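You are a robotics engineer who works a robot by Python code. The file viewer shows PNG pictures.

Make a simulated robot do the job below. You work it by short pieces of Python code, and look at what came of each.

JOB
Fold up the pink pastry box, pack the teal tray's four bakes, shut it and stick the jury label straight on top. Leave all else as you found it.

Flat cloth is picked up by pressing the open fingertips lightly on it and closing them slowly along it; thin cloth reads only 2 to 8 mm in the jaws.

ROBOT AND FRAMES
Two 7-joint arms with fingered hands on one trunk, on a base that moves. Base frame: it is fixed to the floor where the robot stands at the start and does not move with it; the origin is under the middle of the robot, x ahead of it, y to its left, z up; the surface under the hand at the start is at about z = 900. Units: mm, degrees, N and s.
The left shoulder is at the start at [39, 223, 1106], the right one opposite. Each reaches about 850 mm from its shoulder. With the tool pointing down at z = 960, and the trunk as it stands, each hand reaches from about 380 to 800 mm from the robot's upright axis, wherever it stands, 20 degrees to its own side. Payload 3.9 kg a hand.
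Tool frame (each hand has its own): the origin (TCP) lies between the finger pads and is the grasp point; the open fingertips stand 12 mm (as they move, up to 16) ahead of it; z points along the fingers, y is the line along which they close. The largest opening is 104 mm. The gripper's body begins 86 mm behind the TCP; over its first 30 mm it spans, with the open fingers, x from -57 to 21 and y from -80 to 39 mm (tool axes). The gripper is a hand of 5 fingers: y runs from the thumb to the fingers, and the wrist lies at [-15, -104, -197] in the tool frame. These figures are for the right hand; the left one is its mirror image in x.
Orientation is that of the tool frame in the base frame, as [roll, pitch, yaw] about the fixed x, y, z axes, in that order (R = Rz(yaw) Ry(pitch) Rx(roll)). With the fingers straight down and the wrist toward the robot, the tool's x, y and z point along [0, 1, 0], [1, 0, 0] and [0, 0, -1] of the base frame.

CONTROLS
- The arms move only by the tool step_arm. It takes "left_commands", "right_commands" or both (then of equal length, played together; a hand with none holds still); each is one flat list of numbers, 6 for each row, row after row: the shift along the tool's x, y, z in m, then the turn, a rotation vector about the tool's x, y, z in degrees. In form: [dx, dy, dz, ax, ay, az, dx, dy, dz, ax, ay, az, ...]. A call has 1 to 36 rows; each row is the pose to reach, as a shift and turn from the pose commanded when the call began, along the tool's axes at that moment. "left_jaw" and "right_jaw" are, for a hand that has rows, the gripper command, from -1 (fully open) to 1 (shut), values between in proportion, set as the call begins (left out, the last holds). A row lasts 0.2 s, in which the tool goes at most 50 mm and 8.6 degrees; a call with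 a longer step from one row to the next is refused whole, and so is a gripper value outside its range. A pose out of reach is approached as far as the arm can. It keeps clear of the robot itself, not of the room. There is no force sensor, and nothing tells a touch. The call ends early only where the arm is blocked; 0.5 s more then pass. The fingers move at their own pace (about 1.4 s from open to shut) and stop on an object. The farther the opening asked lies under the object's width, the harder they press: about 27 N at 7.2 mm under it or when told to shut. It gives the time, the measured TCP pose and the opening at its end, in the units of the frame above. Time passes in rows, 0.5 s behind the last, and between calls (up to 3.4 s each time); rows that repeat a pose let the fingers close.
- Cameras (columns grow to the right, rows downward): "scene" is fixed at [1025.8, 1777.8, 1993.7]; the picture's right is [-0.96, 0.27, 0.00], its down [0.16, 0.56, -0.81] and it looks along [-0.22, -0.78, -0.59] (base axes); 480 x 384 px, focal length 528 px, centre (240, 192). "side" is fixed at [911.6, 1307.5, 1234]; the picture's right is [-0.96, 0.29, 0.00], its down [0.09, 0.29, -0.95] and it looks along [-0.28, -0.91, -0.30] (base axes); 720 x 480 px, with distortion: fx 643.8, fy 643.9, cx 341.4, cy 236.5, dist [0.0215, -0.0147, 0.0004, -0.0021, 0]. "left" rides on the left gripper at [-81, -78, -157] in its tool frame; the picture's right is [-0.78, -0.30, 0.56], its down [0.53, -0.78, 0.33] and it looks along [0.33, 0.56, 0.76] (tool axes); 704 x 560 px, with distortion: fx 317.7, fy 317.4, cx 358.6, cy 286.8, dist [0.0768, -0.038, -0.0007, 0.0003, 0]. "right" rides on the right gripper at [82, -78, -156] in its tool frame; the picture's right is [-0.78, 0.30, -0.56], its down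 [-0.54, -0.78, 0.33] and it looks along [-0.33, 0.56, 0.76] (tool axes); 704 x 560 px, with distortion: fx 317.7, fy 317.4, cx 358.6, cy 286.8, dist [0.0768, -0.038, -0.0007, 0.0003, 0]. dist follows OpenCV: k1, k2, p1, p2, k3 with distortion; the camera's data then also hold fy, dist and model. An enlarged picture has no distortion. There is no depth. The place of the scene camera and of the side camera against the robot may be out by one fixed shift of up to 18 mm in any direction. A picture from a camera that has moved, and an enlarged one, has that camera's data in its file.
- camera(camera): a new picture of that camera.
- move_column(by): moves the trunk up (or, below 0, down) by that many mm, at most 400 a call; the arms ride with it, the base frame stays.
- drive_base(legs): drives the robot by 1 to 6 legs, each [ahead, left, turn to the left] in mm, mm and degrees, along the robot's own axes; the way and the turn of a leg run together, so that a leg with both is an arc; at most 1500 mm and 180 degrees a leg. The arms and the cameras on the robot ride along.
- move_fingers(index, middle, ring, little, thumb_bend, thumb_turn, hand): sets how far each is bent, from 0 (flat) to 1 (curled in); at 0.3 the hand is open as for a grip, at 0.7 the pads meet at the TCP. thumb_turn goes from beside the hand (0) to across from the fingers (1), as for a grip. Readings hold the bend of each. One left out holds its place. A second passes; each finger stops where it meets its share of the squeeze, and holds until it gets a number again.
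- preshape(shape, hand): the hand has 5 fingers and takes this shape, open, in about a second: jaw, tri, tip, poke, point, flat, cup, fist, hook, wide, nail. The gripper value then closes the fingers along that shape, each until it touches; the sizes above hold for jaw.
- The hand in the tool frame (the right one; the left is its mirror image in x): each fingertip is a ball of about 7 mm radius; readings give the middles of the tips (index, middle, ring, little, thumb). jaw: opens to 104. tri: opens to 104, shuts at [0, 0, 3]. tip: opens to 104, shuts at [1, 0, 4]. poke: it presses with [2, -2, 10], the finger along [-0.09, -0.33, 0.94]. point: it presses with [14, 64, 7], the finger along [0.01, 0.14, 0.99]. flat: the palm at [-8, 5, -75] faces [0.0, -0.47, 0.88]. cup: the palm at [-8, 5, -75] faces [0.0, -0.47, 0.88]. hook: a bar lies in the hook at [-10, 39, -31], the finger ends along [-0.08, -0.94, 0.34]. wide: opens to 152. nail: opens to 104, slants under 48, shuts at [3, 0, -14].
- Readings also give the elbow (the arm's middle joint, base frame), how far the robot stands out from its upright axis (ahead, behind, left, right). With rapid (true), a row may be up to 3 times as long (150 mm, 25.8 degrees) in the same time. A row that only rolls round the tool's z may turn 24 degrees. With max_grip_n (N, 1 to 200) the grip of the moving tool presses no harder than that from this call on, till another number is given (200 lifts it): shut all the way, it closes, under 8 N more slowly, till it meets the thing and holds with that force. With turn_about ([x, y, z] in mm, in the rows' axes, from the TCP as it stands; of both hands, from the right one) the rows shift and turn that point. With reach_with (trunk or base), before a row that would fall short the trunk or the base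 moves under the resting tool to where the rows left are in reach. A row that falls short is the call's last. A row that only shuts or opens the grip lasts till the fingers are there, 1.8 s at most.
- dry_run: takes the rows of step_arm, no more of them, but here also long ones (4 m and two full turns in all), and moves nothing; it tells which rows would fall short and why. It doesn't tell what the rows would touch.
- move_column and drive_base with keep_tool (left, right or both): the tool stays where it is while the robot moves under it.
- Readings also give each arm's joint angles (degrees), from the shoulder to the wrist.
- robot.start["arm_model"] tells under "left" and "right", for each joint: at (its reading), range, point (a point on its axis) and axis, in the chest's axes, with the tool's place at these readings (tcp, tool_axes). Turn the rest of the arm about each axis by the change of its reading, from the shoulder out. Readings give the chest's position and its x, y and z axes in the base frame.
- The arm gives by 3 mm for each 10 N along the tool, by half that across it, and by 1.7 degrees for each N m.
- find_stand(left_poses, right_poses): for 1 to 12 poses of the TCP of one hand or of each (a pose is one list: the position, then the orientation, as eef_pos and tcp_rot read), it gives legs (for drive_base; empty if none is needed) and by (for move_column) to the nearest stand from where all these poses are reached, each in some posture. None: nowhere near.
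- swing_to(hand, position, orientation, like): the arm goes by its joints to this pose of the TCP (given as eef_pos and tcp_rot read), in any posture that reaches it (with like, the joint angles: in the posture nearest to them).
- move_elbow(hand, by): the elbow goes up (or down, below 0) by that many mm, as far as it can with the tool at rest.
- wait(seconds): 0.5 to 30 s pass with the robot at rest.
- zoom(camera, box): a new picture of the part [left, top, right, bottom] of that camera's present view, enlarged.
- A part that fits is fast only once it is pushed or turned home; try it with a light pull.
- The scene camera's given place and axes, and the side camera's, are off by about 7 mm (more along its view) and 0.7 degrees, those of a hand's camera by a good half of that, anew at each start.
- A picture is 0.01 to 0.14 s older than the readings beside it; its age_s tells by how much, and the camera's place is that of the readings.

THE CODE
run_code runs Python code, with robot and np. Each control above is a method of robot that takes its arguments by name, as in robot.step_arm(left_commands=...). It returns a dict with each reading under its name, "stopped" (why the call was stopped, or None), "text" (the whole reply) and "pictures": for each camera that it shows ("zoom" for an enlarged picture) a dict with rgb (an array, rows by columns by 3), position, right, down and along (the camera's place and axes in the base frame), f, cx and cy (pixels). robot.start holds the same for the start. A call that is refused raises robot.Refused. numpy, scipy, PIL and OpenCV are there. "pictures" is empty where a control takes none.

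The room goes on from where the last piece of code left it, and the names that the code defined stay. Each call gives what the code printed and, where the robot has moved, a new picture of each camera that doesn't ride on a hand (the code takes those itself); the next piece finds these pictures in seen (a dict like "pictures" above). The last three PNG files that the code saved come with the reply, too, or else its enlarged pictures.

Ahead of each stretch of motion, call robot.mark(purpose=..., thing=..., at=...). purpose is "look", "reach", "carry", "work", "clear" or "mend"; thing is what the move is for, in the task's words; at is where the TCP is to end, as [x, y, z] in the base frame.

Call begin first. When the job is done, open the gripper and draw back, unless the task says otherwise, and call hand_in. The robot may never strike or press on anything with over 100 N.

Request:
begin()

```text
The code runs in /workdir/runs/start0.
t: 0.0
left_eef_pos: [373.3, 416.9, 1086.1]
left_tcp_rot: [179.9, 0.1, 90.0]
left_width: 103.4
left_shape: jaw
left_bend: [0.3, 0.3, 0.3, 0.3, 0.3, 0.97]
left_fingertips: [[-6.4, 57.7, 3.6], [10.8, 59.0, 3.2], [28.5, 59.9, 0.2], [42.6, 57.1, -19.8], [-0.2, -59.8, 2.3]]
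left_joint angles: [20.3, 87.0, 25.2, 118.8, 88.9, -93.8, 27.5]
left_elbow: [57.7, 555.1, 1099.4]
right_eef_pos: [436.5, 18.5, 1194.6]
right_tcp_rot: [-179.9, 0.0, 90.0]
right_width: 103.4
right_shape: jaw
right_bend: [0.3, 0.3, 0.3, 0.3, 0.3, 0.97]
right_fingertips: [[5.5, 58.1, 3.3], [-11.2, 58.8, 2.8], [-27.9, 59.3, 0.6], [-43.4, 57.2, -19.3], [0.4, -58.8, 1.2]]
right_joint angles: [130.2, 14.2, -77.3, 92.2, -92.0, 102.1, -102.4]
right_elbow: [301.2, -286.2, 1293.4]
trunk travel left (down, up): [-225.0, 166.0]
robot x, y, heading: [0.8, 0.2, -0.0]
stands out: [512.0, 405.0, 619.0, 347.0]
chest position: [0.4, 2.9, 1109.6]
chest axes: [[0.9949, -0.0002, -0.1007], [0.0, 1.0, -0.002], [0.1007, 0.002, 0.9949]]
at 0 s; pictures: scene, side
```

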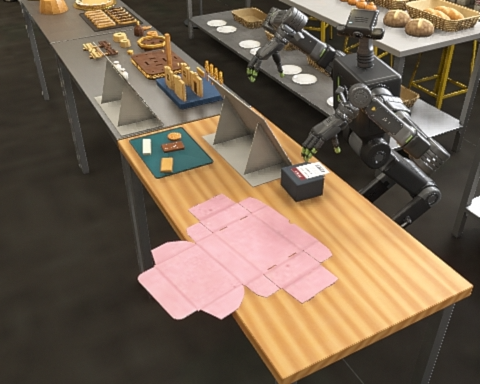

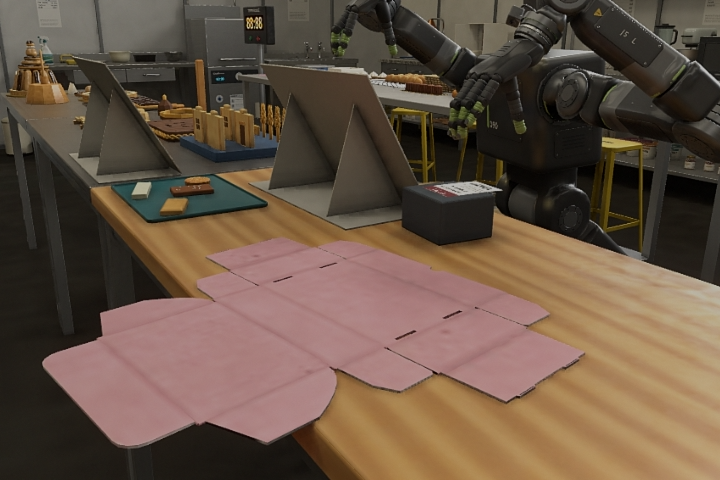

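```python
import json, os
from PIL import Image
print(os.getcwd())
print({k:v for k,v in robot.start.items() if k not in ('pictures',)})
def save(p,name):
    Image.fromarray(np.asarray(p['rgb']).astype(np.uint8)).save(name)
for k,p in robot.start['pictures'].items():
    print(k,{a:b for a,b in p.items() if a!='rgb'})
L0=robot.camera(camera='left'); R0=robot.camera(camera='right')
print(L0['text']); print(R0['text'])
for k,p in list(L0['pictures'].items())+list(R0['pictures'].items()):
    print(k,{a:b for a,b in p.items() if a!='rgb'})
    save(p,k+'0.png')
```

```text
/workdir/runs/start0
{'stopped': None, 'text': 't: 0.0\nleft_eef_pos: [373.3, 416.9, 1086.1]\nleft_tcp_rot: [179.9, 0.1, 90.0]\nleft_width: 103.4\nleft_shape: jaw\nleft_bend: [0.3, 0.3, 0.3, 0.3, 0.3, 0.97]\nleft_fingertips: [[-6.4, 57.7, 3.6], [10.8, 59.0, 3.2], [28.5, 59.9, 0.2], [42.6, 57.1, -19.8], [-0.2, -59.8, 2.3]]\nleft_joint angles: [20.3, 87.0, 25.2, 118.8, 88.9, -93.8, 27.5]\nleft_elbow: [57.7, 555.1, 1099.4]\nright_eef_pos: [436.5, 18.5, 1194.6]\nright_tcp_rot: [-179.9, 0.0, 90.0]\nright_width: 103.4\nright_shape: jaw\nright_bend: [0.3, 0.3, 0.3, 0.3, 0.3, 0.97]\nright_fingertips: [[5.5, 58.1, 3.3], [-11.2, 58.8, 2.8], [-27.9, 59.3, 0.6], [-43.4, 57.2, -19.3], [0.4, -58.8, 1.2]]\nright_joint angles: [130.2, 14.2, -77.3, 92.2, -92.0, 102.1, -102.4]\nright_elbow: [301.2, -286.2, 1293.4]\ntrunk travel left (down, up): [-225.0, 166.0]\nrobot x, y, heading: [0.8, 0.2, -0.0]\nstands out: [512.0, 405.0, 619.0, 347.0]\nchest position: [0.4, 2.9, 1109.6]\nchest axes: [[0.9949, -0.0002, -0.1007], [0.0, 1.0, -0.002], [0.1007, 0.002, 0.9949]]', 't': 0.0, 'left_eef_pos': [373.3, 416.9, 1086.1], 'left_tcp_rot': [179.9, 0.1, 90.0], 'left_width': 103.4, 'left_shape': 'jaw', 'left_bend': [0.3, 0.3, 0.3, 0.3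, 0.3, 0.97], 'left_fingertips': [[-6.4, 57.7, 3.6], [10.8, 59.0, 3.2], [28.5, 59.9, 0.2], [42.6, 57.1, -19.8], [-0.2, -59.8, 2.3]], 'left_joint angles': [20.3, 87.0, 25.2, 118.8, 88.9, -93.8, 27.5], 'left_elbow': [57.7, 555.1, 1099.4], 'right_eef_pos': [436.5, 18.5, 1194.6], 'right_tcp_rot': [-179.9, 0.0, 90.0], 'right_width': 103.4, 'right_shape': 'jaw', 'right_bend': [0.3, 0.3, 0.3, 0.3, 0.3, 0.97], 'right_fingertips': [[5.5, 58.1, 3.3], [-11.2, 58.8, 2.8], [-27.9, 59.3, 0.6], [-43.4, 57.2, -19.3], [0.4, -58.8, 1.2]], 'right_joint angles': [130.2, 14.2, -77.3, 92.2, -92.0, 102.1, -102.4], 'right_elbow': [301.2, -286.2, 1293.4], 'trunk travel left (down, up)': [-225.0, 166.0], 'robot x, y, heading': [0.8, 0.2, -0.0], 'stands out': [512.0, 405.0, 619.0, 347.0], 'chest position': [0.4, 2.9, 1109.6], 'chest axes': [[0.9949, -0.0002, -0.1007], [0.0, 1.0, -0.002], [0.1007, 0.002, 0.9949]], 'arm_model': {'left': {'at': [20.31, 87.03, 25.24, 118.76, 88.89, -93.77, 27.49], 'range': [[-66.0, 170.0], [-23.0, 147.0], [-147.0, 147.0], [2.0, 144.0], [-164.0, 164.0], [-115.0, 115.0], [-172.0, 172.0]], 'point': [[39.3, 151.3, 0.9], [39.3, 220.8, 1.0], [41.0, 319.0, -3.6], [59.1, 548.4, 0.0], [124.7, 521.4, 68.8], [249.1, 426.4, 202.1], [286.5, 426.5, 161.7]], 'axis': [[0.0002, -1.0, -0.002], [0.9376, -0.0005, 0.3477], [-0.0178, -0.9988, 0.0465], [0.7138, -0.0453, -0.6989], [-0.6052, 0.4623, -0.6481], [-0.3385, -0.8863, -0.3161], [-0.6792, -0.0024, 0.734]], 'slides': [False, False, False, False, False, False, False], 'tcp': [372.9, 411.9, 16.3], 'tool_axes': [[-0.0003, 1.0, 0.003], [0.9949, 0.0, 0.1007], [0.1007, 0.003, -0.9949]]}, 'right': {'at': [130.17, 14.22, -77.33, 92.24, -92.01, 102.05, -102.44], 'range': [[-66.0, 170.0], [-23.0, 147.0], [-147.0, 147.0], [2.0, 144.0], [-164.0,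 164.0], [-115.0, 115.0], [-172.0, 172.0]], 'point': [[39.3, -155.8, 0.3], [39.4, -225.3, 0.1], [112.1, -249.5, 61.6], [282.7, -287.2, 211.4], [298.7, -199.1, 253.2], [301.3, -2.9, 314.7], [338.6, -2.7, 274.3]], 'axis': [[0.0002, -1.0, -0.002], [0.6456, 0.0017, -0.7637], [0.7404, -0.2468, 0.6253], [-0.6709, -0.2141, 0.7099], [0.0123, 0.954, 0.2994], [-0.7174, 0.217, -0.662], [0.6786, 0.0029, -0.7345]], 'slides': [False, False, False, False, False, False, False], 'tcp': [424.9, 12.8, 129.0], 'tool_axes': [[-0.0007, 1.0, 0.0032], [0.995, 0.0004, 0.0999], [0.0999, 0.0033, -0.995]]}}}
scene {'position': array([1025.8, 1777.8, 1993.7]), 'right': array([-0.9638,  0.2667,  0.    ]), 'down': array([ 0.156 ,  0.5639, -0.811 ]), 'along': array([-0.2163, -0.7816, -0.5851]), 'f': 527.5, 'cx': 240.0, 'cy': 192.0, 'age_s': 0.019}
right {'position': array([ 357.1,   99.2, 1349. ]), 'right': array([ 0.2987, -0.7744,  0.5578]), 'down': array([-0.7768, -0.5369, -0.3294]), 'along': array([ 0.5545, -0.3348, -0.7618]), 'f': 317.7, 'cx': 358.6, 'cy': 286.8, 'fy': 317.4, 'dist': array([ 0.0768, -0.038 , -0.0007,  0.0003,  0.    ]), 'model': 'radial', 'age_s': 0.027}
left {'position': array([ 295.7,  335.3, 1241.5]), 'right': array([-0.296 , -0.777 , -0.5555]), 'down': array([-0.7771,  0.534 , -0.3328]), 'along': array([ 0.5553,  0.3332, -0.762 ]), 'f': 317.7, 'cx': 358.6, 'cy': 286.8, 'fy': 317.4, 'dist': array([ 0.0768, -0.038 , -0.0007,  0.0003,  0.    ]), 'model': 'radial', 'age_s': 0.035}
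side {'position': array([ 911.6, 1307.5, 1234. ]), 'right': array([-0.9556,  0.2948,  0.    ]), 'down': array([ 0.0898,  0.291 , -0.9525]), 'along': array([-0.2808, -0.9102, -0.3046]), 'f': 643.8, 'cx': 341.4, 'cy': 236.5, 'fy': 643.9, 'dist': array([ 0.0215, -0.0147,  0.0004, -0.0021,  0.    ]), 'model': 'radial', 'age_s': 0.032}
taken
taken
left {'position': array([ 295.7,  335.3, 1241.5]), 'right': array([-0.296 , -0.777 , -0.5555]), 'down': array([-0.7771,  0.534 , -0.3328]), 'along': array([ 0.5553,  0.3332, -0.762 ]), 'f': 317.7, 'cx': 358.6, 'cy': 286.8, 'fy': 317.4, 'dist': array([ 0.0768, -0.038 , -0.0007,  0.0003,  0.    ]), 'model': 'radial', 'age_s': 0.035}
right {'position': array([ 357.1,   99.2, 1349. ]), 'right': array([ 0.2987, -0.7744,  0.5578]), 'down': array([-0.7768, -0.5369, -0.3294]), 'along': array([ 0.5545, -0.3348, -0.7618]), 'f': 317.7, 'cx': 358.6, 'cy': 286.8, 'fy': 317.4, 'dist': array([ 0.0768, -0.038 , -0.0007,  0.0003,  0.    ]), 'model': 'radial', 'age_s': 0.027}
at 0 s; pictures: left0.png, right0.png
```

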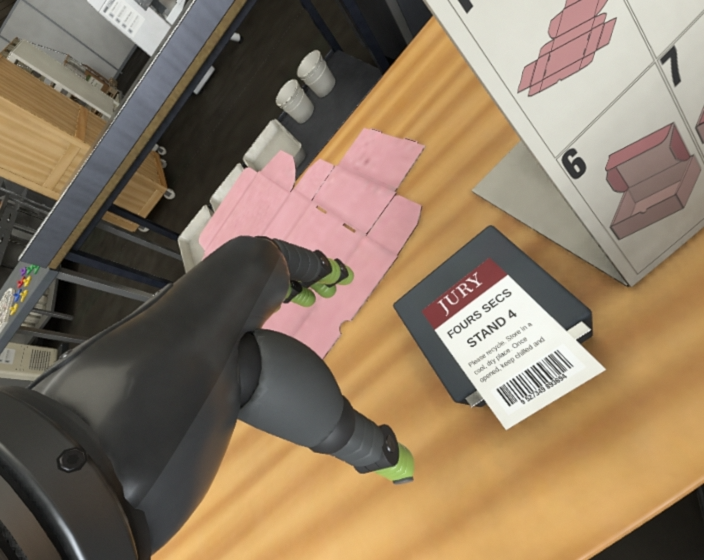

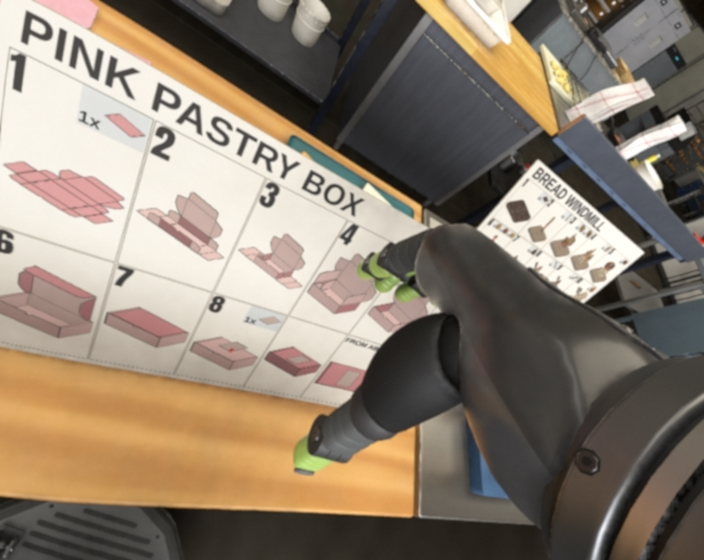

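```python
def zoom(cam,box,name):
    r=robot.zoom(camera=cam,box=box)
    p=r['pictures']['zoom']; save(p,name); return p
p=zoom('right',[0,60,240,250],'z1.png'); print({a:b for a,b in p.items() if a!='rgb'}, p['rgb'].shape)
p=zoom('right',[220,190,440,365],'z2.png')
p=zoom('right',[0,220,240,410],'z3.png')
```

```text
{'position': array([ 357.1,   99.2, 1349. ]), 'right': array([ 0.2987, -0.7744,  0.5578]), 'down': array([-0.7768, -0.5369, -0.3294]), 'along': array([ 0.5545, -0.3348, -0.7618]), 'f': 944.6, 'cx': 1045.3, 'cy': 664.1, 'age_s': 0.027} (563, 704, 3)
at 0 s; pictures: z1.png, z2.png, z3.png
```

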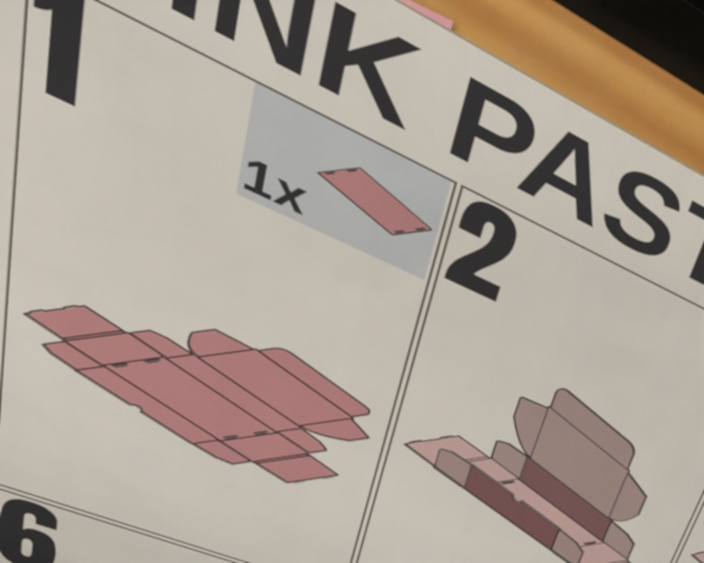

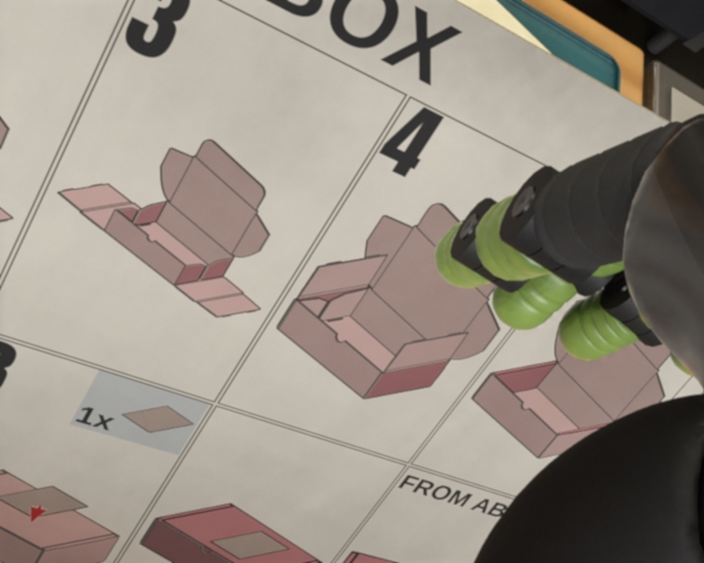

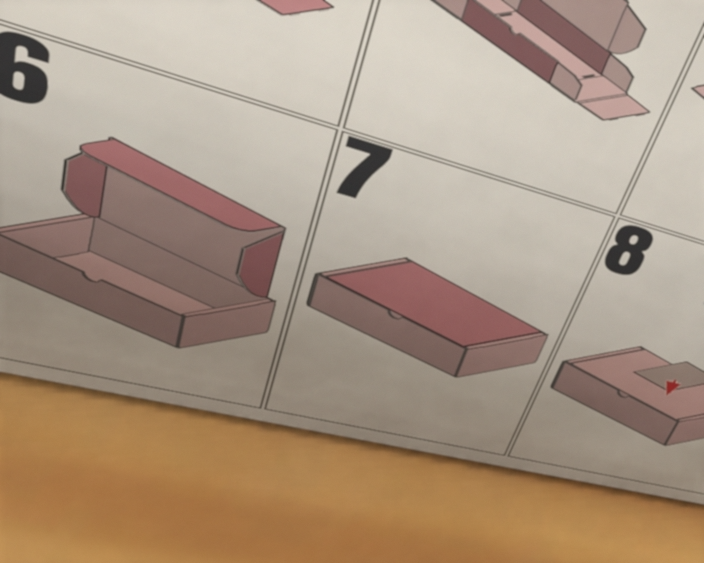

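```python
p=zoom('right',[180,280,400,420],'z1.png')
p=zoom('side',[20,220,380,470],'z2.png')
p=zoom('side',[280,220,600,430],'z3.png')
```

```text
at 0 s; pictures: z1.png, z2.png, z3.png
```

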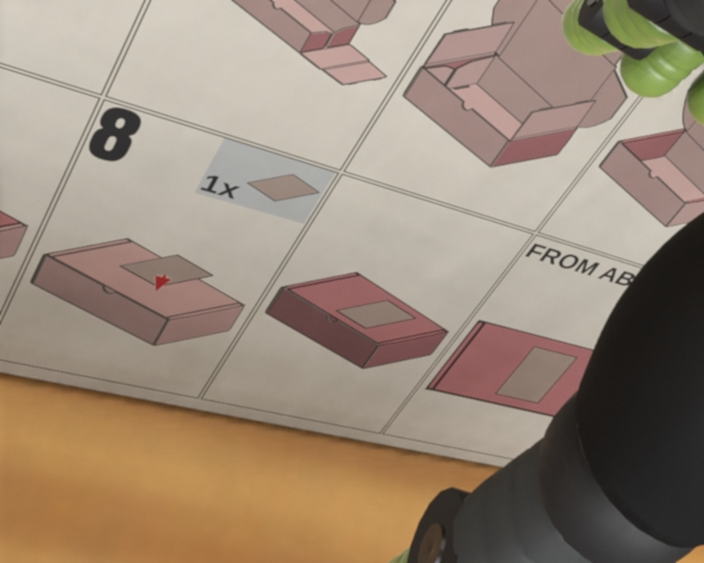

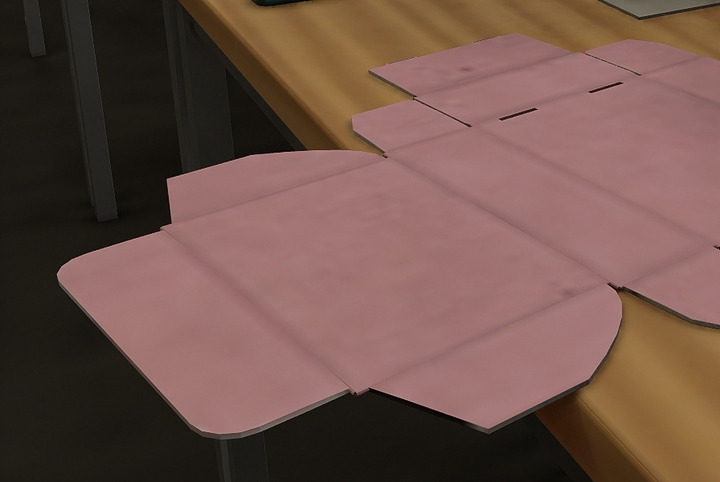

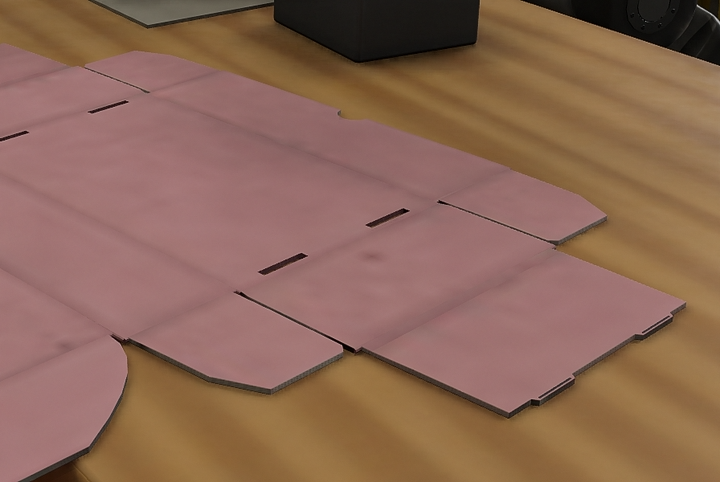

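```python
p=zoom('scene',[125,180,345,330],'z1.png')
p=zoom('side',[100,150,280,250],'z2.png')
p=zoom('scene',[120,115,230,190],'z3.png')
```

```text
at 0 s; pictures: z1.png, z2.png, z3.png
```

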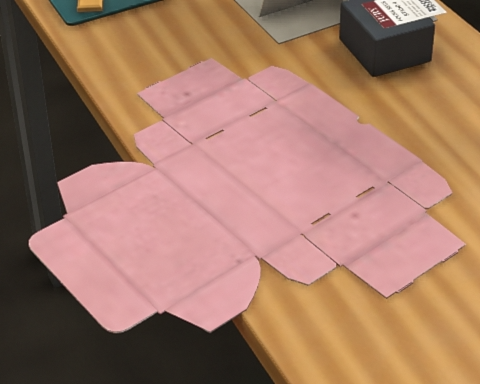

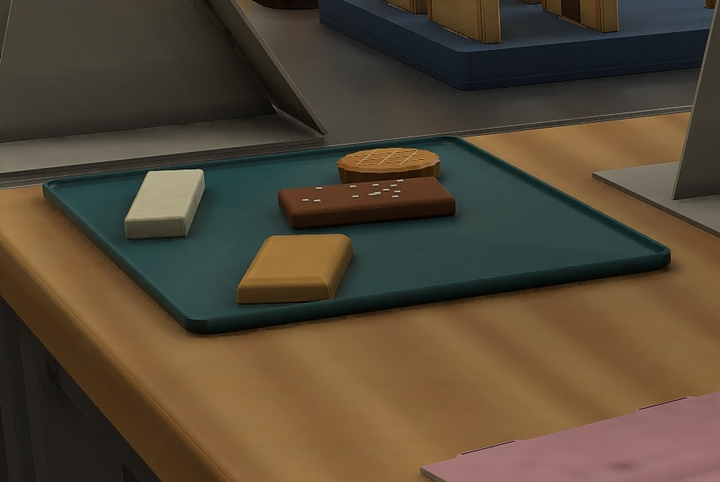

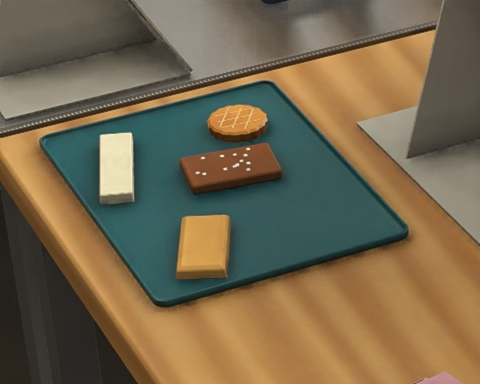

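```python
import cv2
from scipy.spatial.transform import Rotation as Rot
from scipy.optimize import least_squares
np.set_printoptions(precision=1,suppress=True,linewidth=160)
def camR(p):
    R=np.array([p['right'],p['down'],p['along']],float)
    U,S,Vt=np.linalg.svd(R); return U@Vt
def proj(p,X):
    X=np.asarray(X,float); sh=X.shape[:-1]
    c=(X.reshape(-1,3)-p['position'])@camR(p).T
    x=c[:,0]/c[:,2]; y=c[:,1]/c[:,2]
    if 'dist' in p:
        k1,k2,p1,p2,k3=p['dist']; r2=x*x+y*y; r2c=np.minimum(r2,2.3)
        d=1+k1*r2c+k2*r2c**2+k3*r2c**3
        x,y=x*d+2*p1*x*y+p2*(r2+2*x*x), y*d+p1*(r2+2*y*y)+2*p2*x*y
    u=p['f']*x+p['cx']; v=p.get('fy',p['f'])*y+p['cy']
    u[c[:,2]<=0]=-1e4
    return np.stack([u,v],-1).reshape(sh+(2,))
def ray(p,uv):
    u,v=uv
    x=(u-p['cx'])/p['f']; y=(v-p['cy'])/p.get('fy',p['f'])
    if 'dist' in p:
        k1,k2,p1,p2,k3=p['dist']; x0,y0=x,y
        for i in range(30):
            r2=x*x+y*y; d=1+k1*r2+k2*r2**2+k3*r2**3
            x=(x0-2*p1*x*y-p2*(r2+2*x*x))/d; y=(y0-p1*(r2+2*y*y)-2*p2*x*y)/d
    d=camR(p).T@np.array([x,y,1.]); return d/np.linalg.norm(d)
def onz(p,uv,z=900):
    d=ray(p,uv); return p['position']+d*(z-p['position'][2])/d[2]
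def tri(*obs):
    A=np.zeros((3,3)); b=np.zeros(3)
    for p,uv in obs:
        d=ray(p,uv); M=np.eye(3)-np.outer(d,d); A+=M; b+=M@p['position']
    X=np.linalg.solve(A,b)
    return X,[float(np.linalg.norm(np.cross(X-p['position'],ray(p,uv)))) for p,uv in obs]
def ortho(p,x0,x1,y0,y1,z=902,s=1.0,name=None,grid=50):
    # image up = +x, left = +y
    xs=np.arange(x1,x0,-1/s); ys=np.arange(y1,y0,-1/s)
    X,Y=np.meshgrid(xs,ys,indexing='ij')
    uv=proj(p,np.stack([X,Y,np.full_like(X,z)],-1)).astype(np.float32)
    im=cv2.remap(np.asarray(p['rgb']).astype(np.uint8),uv[...,0]-0.5,uv[...,1]-0.5,cv2.INTER_CUBIC)
    im=np.ascontiguousarray(im)
    if grid:
        ov=im.copy()
        for x in np.arange(np.ceil(x0/grid)*grid,x1,grid):
            r=int((x1-x)*s); cv2.line(ov,(0,r),(im.shape[1],r),(0,255,255),1)
        for y in np.arange(np.ceil(y0/grid)*grid,y1,grid):
            c=int((y1-y)*s); cv2.line(ov,(c,0),(c,im.shape[0]),(0,255,255),1)
        im=cv2.addWeighted(im,0.8,ov,0.2,0)
        for x in np.arange(np.ceil(x0/grid)*grid,x1,grid):
            cv2.putText(im,str(int(x)),(2,int((x1-x)*s)),0,0.4,(255,255,255),1)
        for y in np.arange(np.ceil(y0/grid)*grid,y1,grid):
            cv2.putText(im,str(int(y)),(int((y1-y)*s),12),0,0.4,(255,255,255),1)
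    if name: Image.fromarray(im).save(name)
    return im
S0=robot.start['pictures']
zs=zoom('scene',[110,105,480,384],'t.png')
zd=zoom('side',[20,170,640,480],'t.png')
ortho(zs,200,1050,-200,1250,s=0.8,name='o1.png',grid=100)
ortho(zd,400,1000,400,1000,s=1.5,name='o2.png')
ortho(L0['pictures']['left'],400,1000,400,1000,s=1.5,name='o3.png');
```

```text
at 0 s; pictures: o1.png, o2.png, o3.png
```

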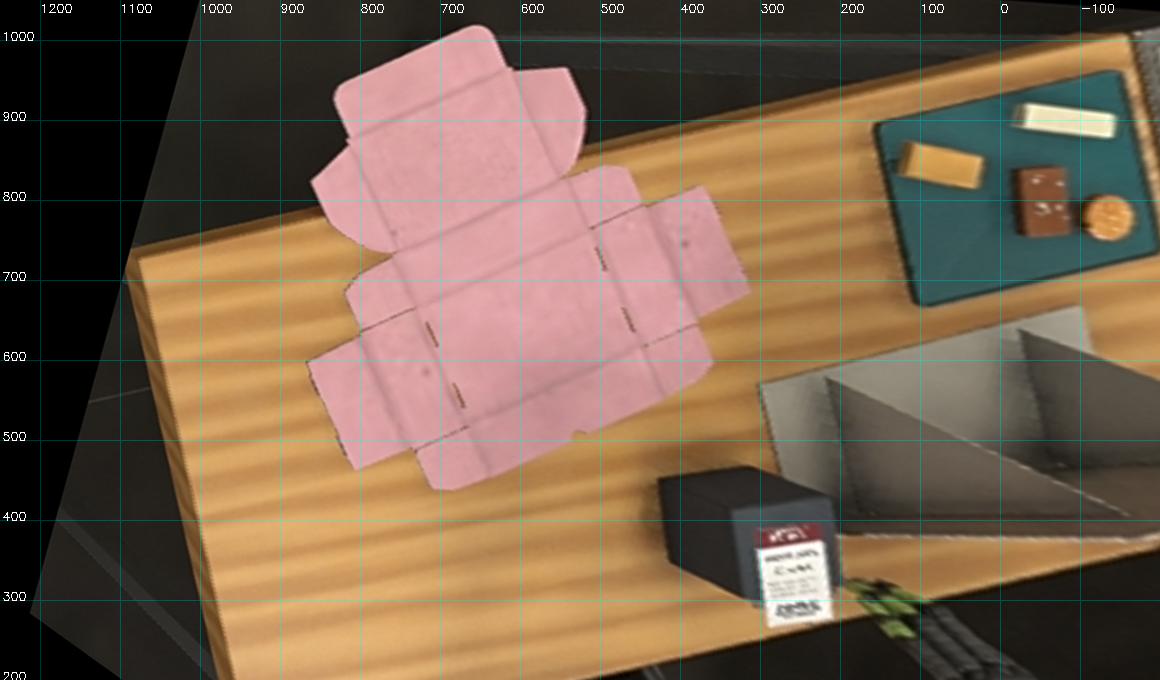

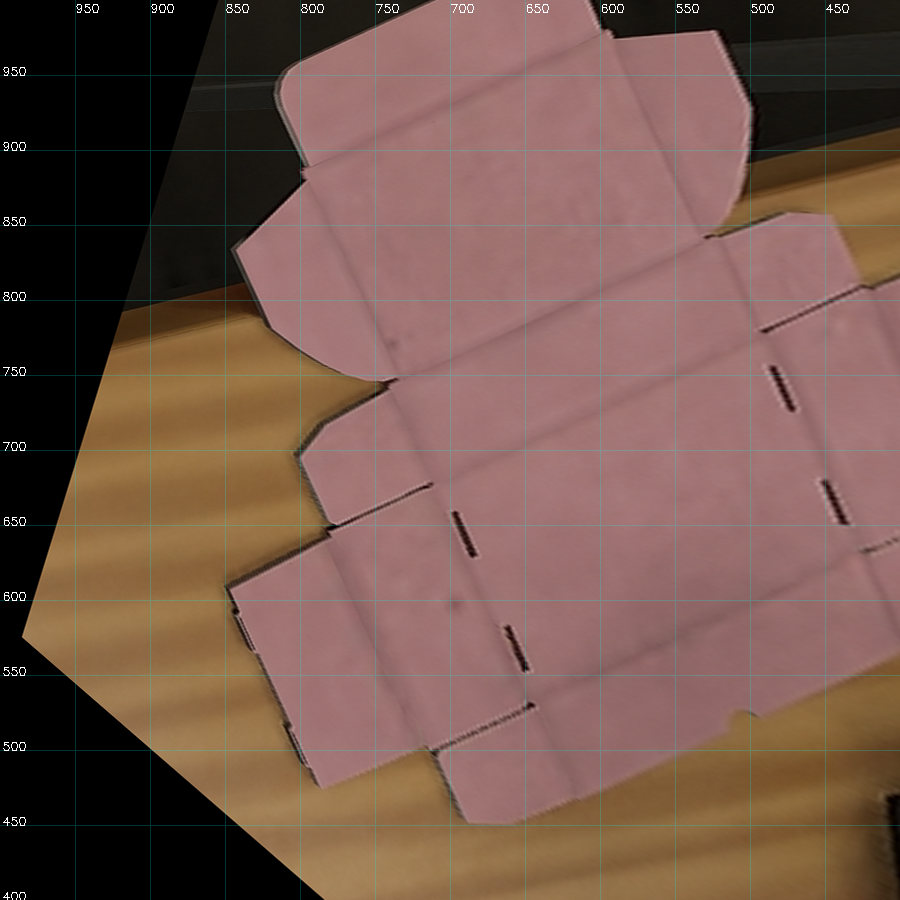

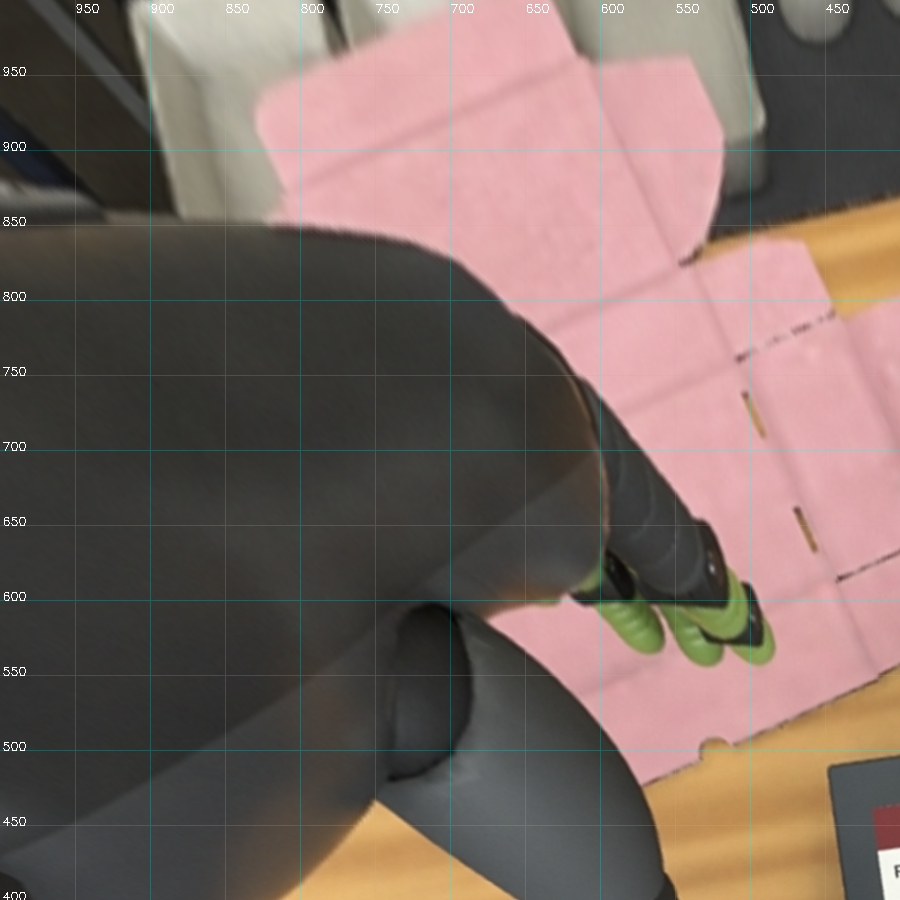

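```python
za=zoom('side',[480,330,600,410],'z1.png')
zb=zoom('side',[320,330,440,410],'z2.png')
zc=zoom('side',[450,270,570,350],'z3.png')
```

```text
at 0 s; pictures: z1.png, z2.png, z3.png
```

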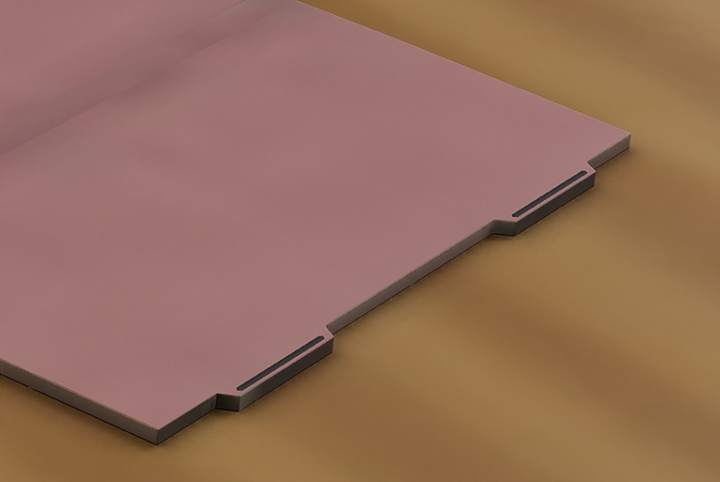

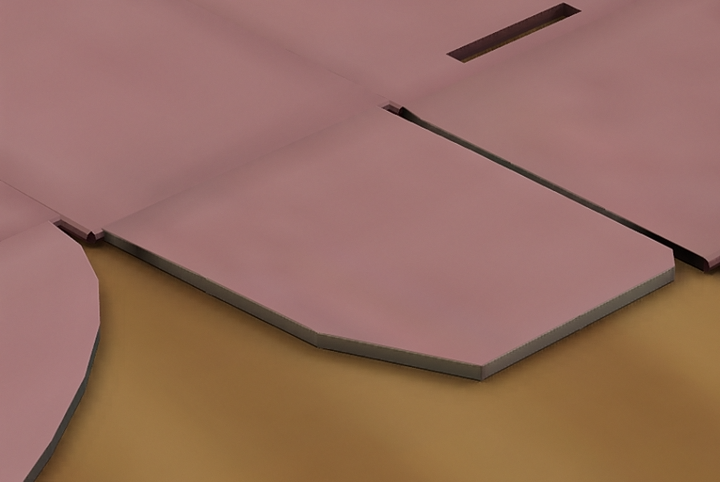

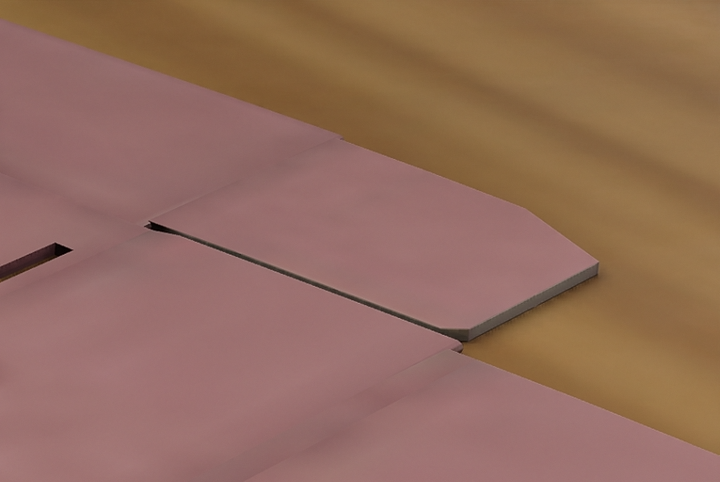

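```python
ze=zoom('side',[430,70,550,150],'z1.png')
zf=zoom('left',[330,400,450,500],'z2.png')
zg=zoom('left',[370,210,630,440],'z3.png')
```

```text
at 0 s; pictures: z1.png, z2.png, z3.png
```

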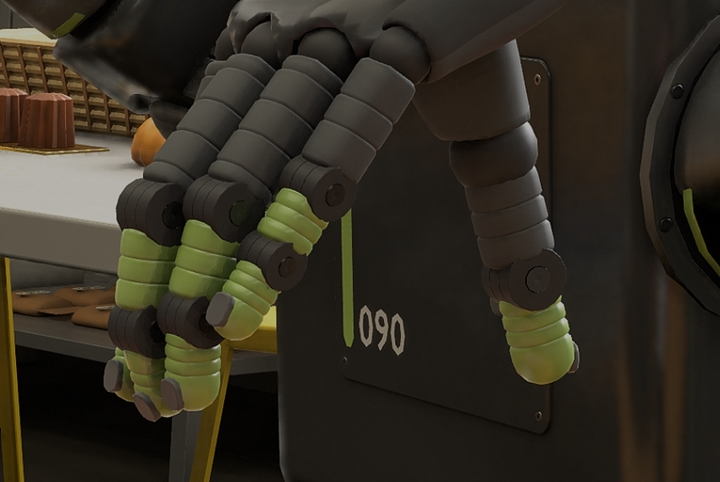

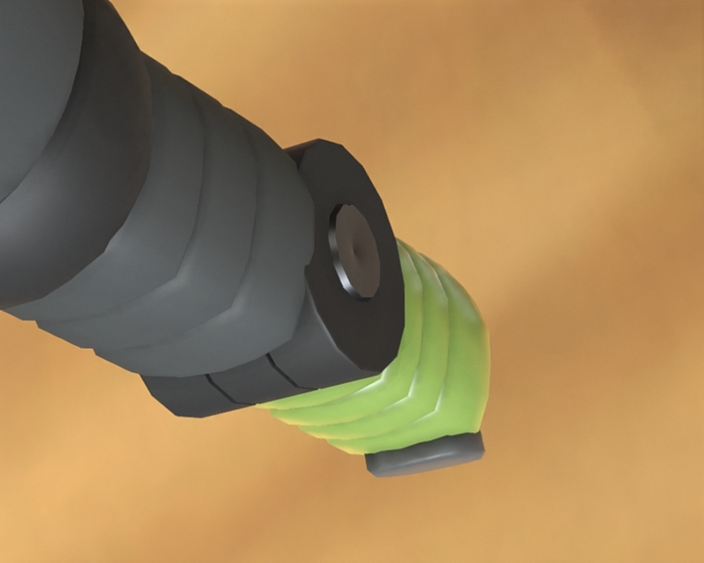

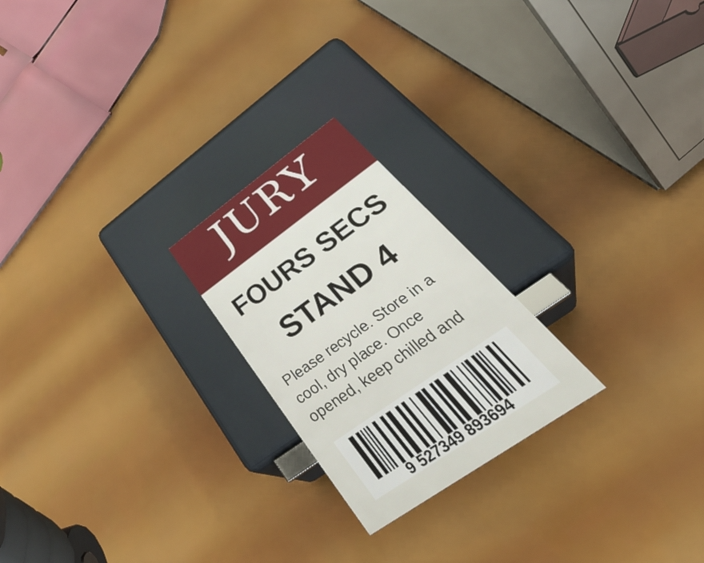

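```python
def zoomq(cam,box):
    return robot.zoom(camera=cam,box=[int(b) for b in box])['pictures']['zoom']
def mosaic(ps,org,ang,u0,u1,v0,v1,z,s=2.0,name=None,grid=20,gain=1.0):
    # local frame: u = ahead (cos,sin), v = left ; image up=+u, left=+v
    us=np.arange(u1,u0,-1/s); vs=np.arange(v1,v0,-1/s)
    U,V=np.meshgrid(us,vs,indexing='ij'); c,sn=np.cos(np.radians(ang)),np.sin(np.radians(ang))
    P=np.stack([org[0]+U*c-V*sn,org[1]+U*sn+V*c,np.full_like(U,z)],-1)
    out=np.zeros(U.shape+(3,),np.uint8)
    for p in ps:
        uv=proj(p,P).astype(np.float32); h,w=p['rgb'].shape[:2]
        m=(uv[...,0]>1)&(uv[...,0]<w-1)&(uv[...,1]>1)&(uv[...,1]<h-1)
        im=cv2.remap(np.asarray(p['rgb']).astype(np.uint8),uv[...,0]-0.5,uv[...,1]-0.5,cv2.INTER_CUBIC)
        out[m]=im[m]
    out=np.clip(out*gain,0,255).astype(np.uint8)
    if grid:
        ov=out.copy()
        for x in np.arange(np.ceil(u0/grid)*grid,u1,grid):
            r=int(round((u1-x)*s)); cv2.line(ov,(0,r),(out.shape[1],r),(0,255,255),1)
        for y in np.arange(np.ceil(v0/grid)*grid,v1,grid):
            cc=int(round((v1-y)*s)); cv2.line(ov,(cc,0),(cc,out.shape[0]),(0,255,255),1)
        out=cv2.addWeighted(out,0.85,ov,0.15,0)
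        for x in np.arange(np.ceil(u0/grid)*grid,u1,grid):
            cv2.putText(out,str(int(x)),(2,int((u1-x)*s)),0,0.35,(255,255,255),1)
        for y in np.arange(np.ceil(v0/grid)*grid,v1,grid):
            cv2.putText(out,str(int(y)),(int((v1-y)*s),12),0,0.35,(255,255,255),1)
    if name: Image.fromarray(out).save(name)
    return out
side_tiles=[zoomq('side',[x,y,x+150,y+100]) for x in range(30,560,140) for y in range(225,450,90) if y+100<=480]+[zoomq('side',[x,380,x+150,480]) for x in range(30,400,140)]
scene_tiles=[zoomq('scene',[x,y,x+80,y+64]) for x in range(130,340,70) for y in range(188,320,56)]
mosaic(side_tiles,(653,570),23,-170,400,-290,290,903,s=2,name='o1.png',gain=1.4)
mosaic(scene_tiles,(641,588),22.3,-170,400,-290,290,903,s=2,name='o2.png');
```

```text
at 0 s; pictures: o1.png, o2.png
```

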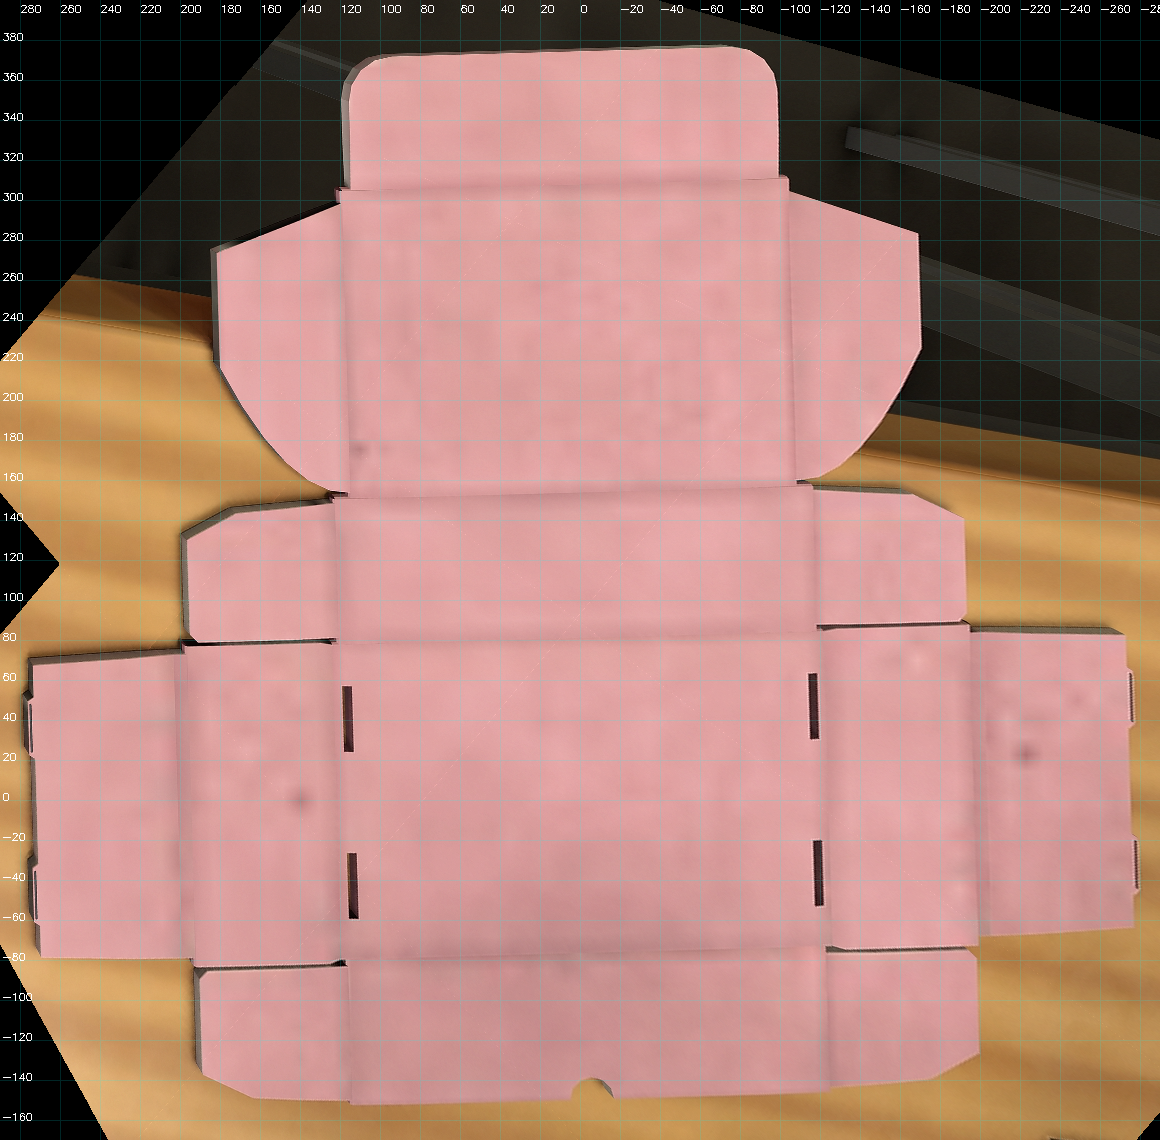

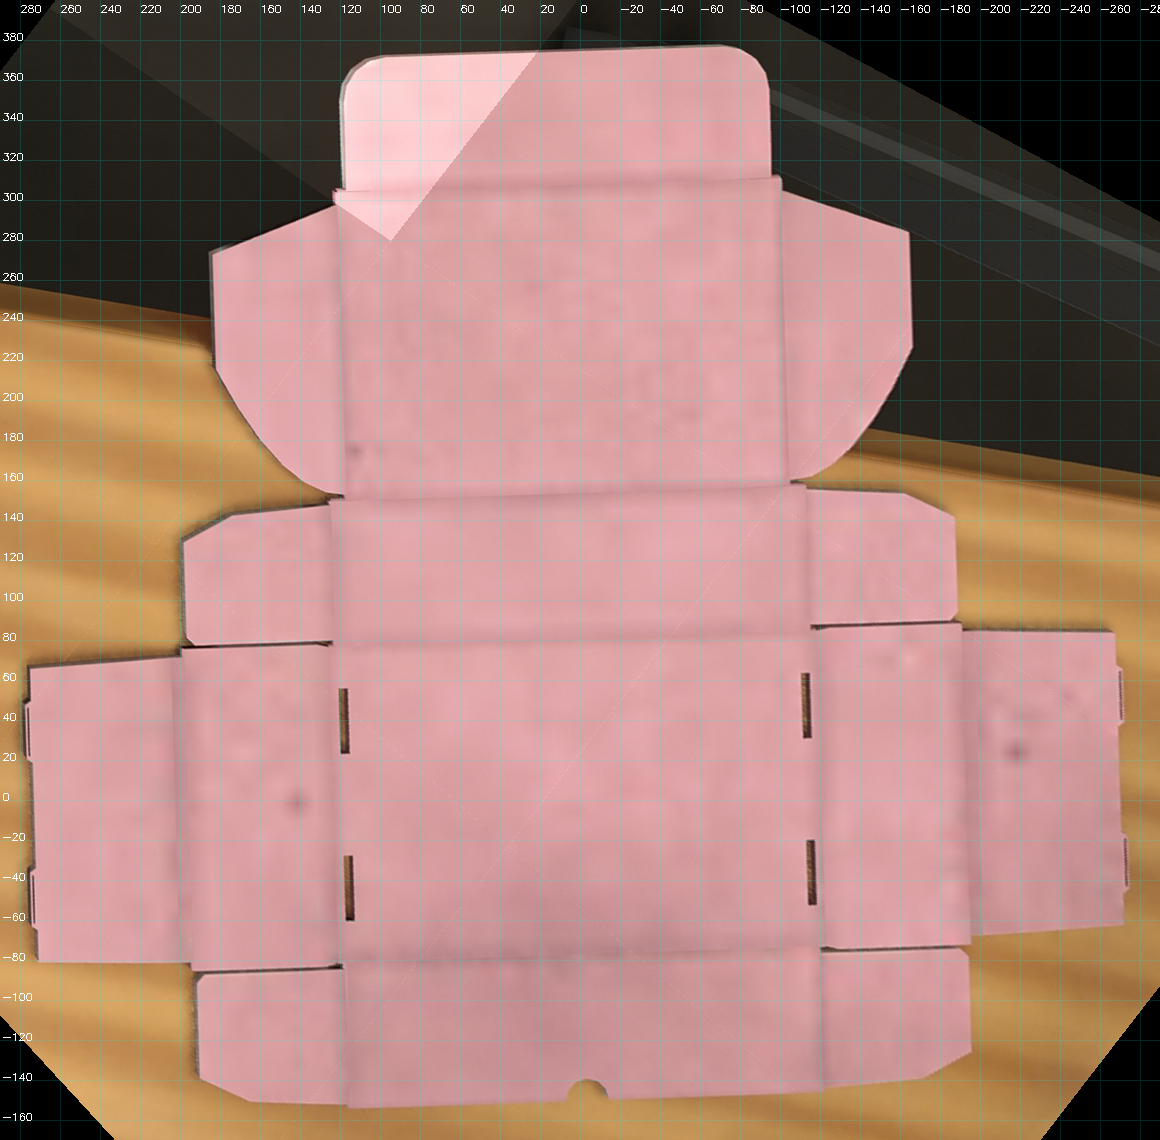

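```python
mosaic(side_tiles,(655.2,570.5),24.55,-165,170,-10,290,903,s=3.6,name='o1.png',gain=1.4,grid=10)
mosaic(side_tiles,(655.2,570.5),24.55,140,385,-190,190,903,s=3.0,name='o2.png',gain=1.4,grid=10)
zs2=zoomq('scene',[0,0,480,384])
mosaic([S0['scene'],zs],(0,0),13,200,1100,-500,1000,900,s=0.8,name='o3.png',grid=50);
```

```text
at 0 s; pictures: o1.png, o2.png, o3.png
```

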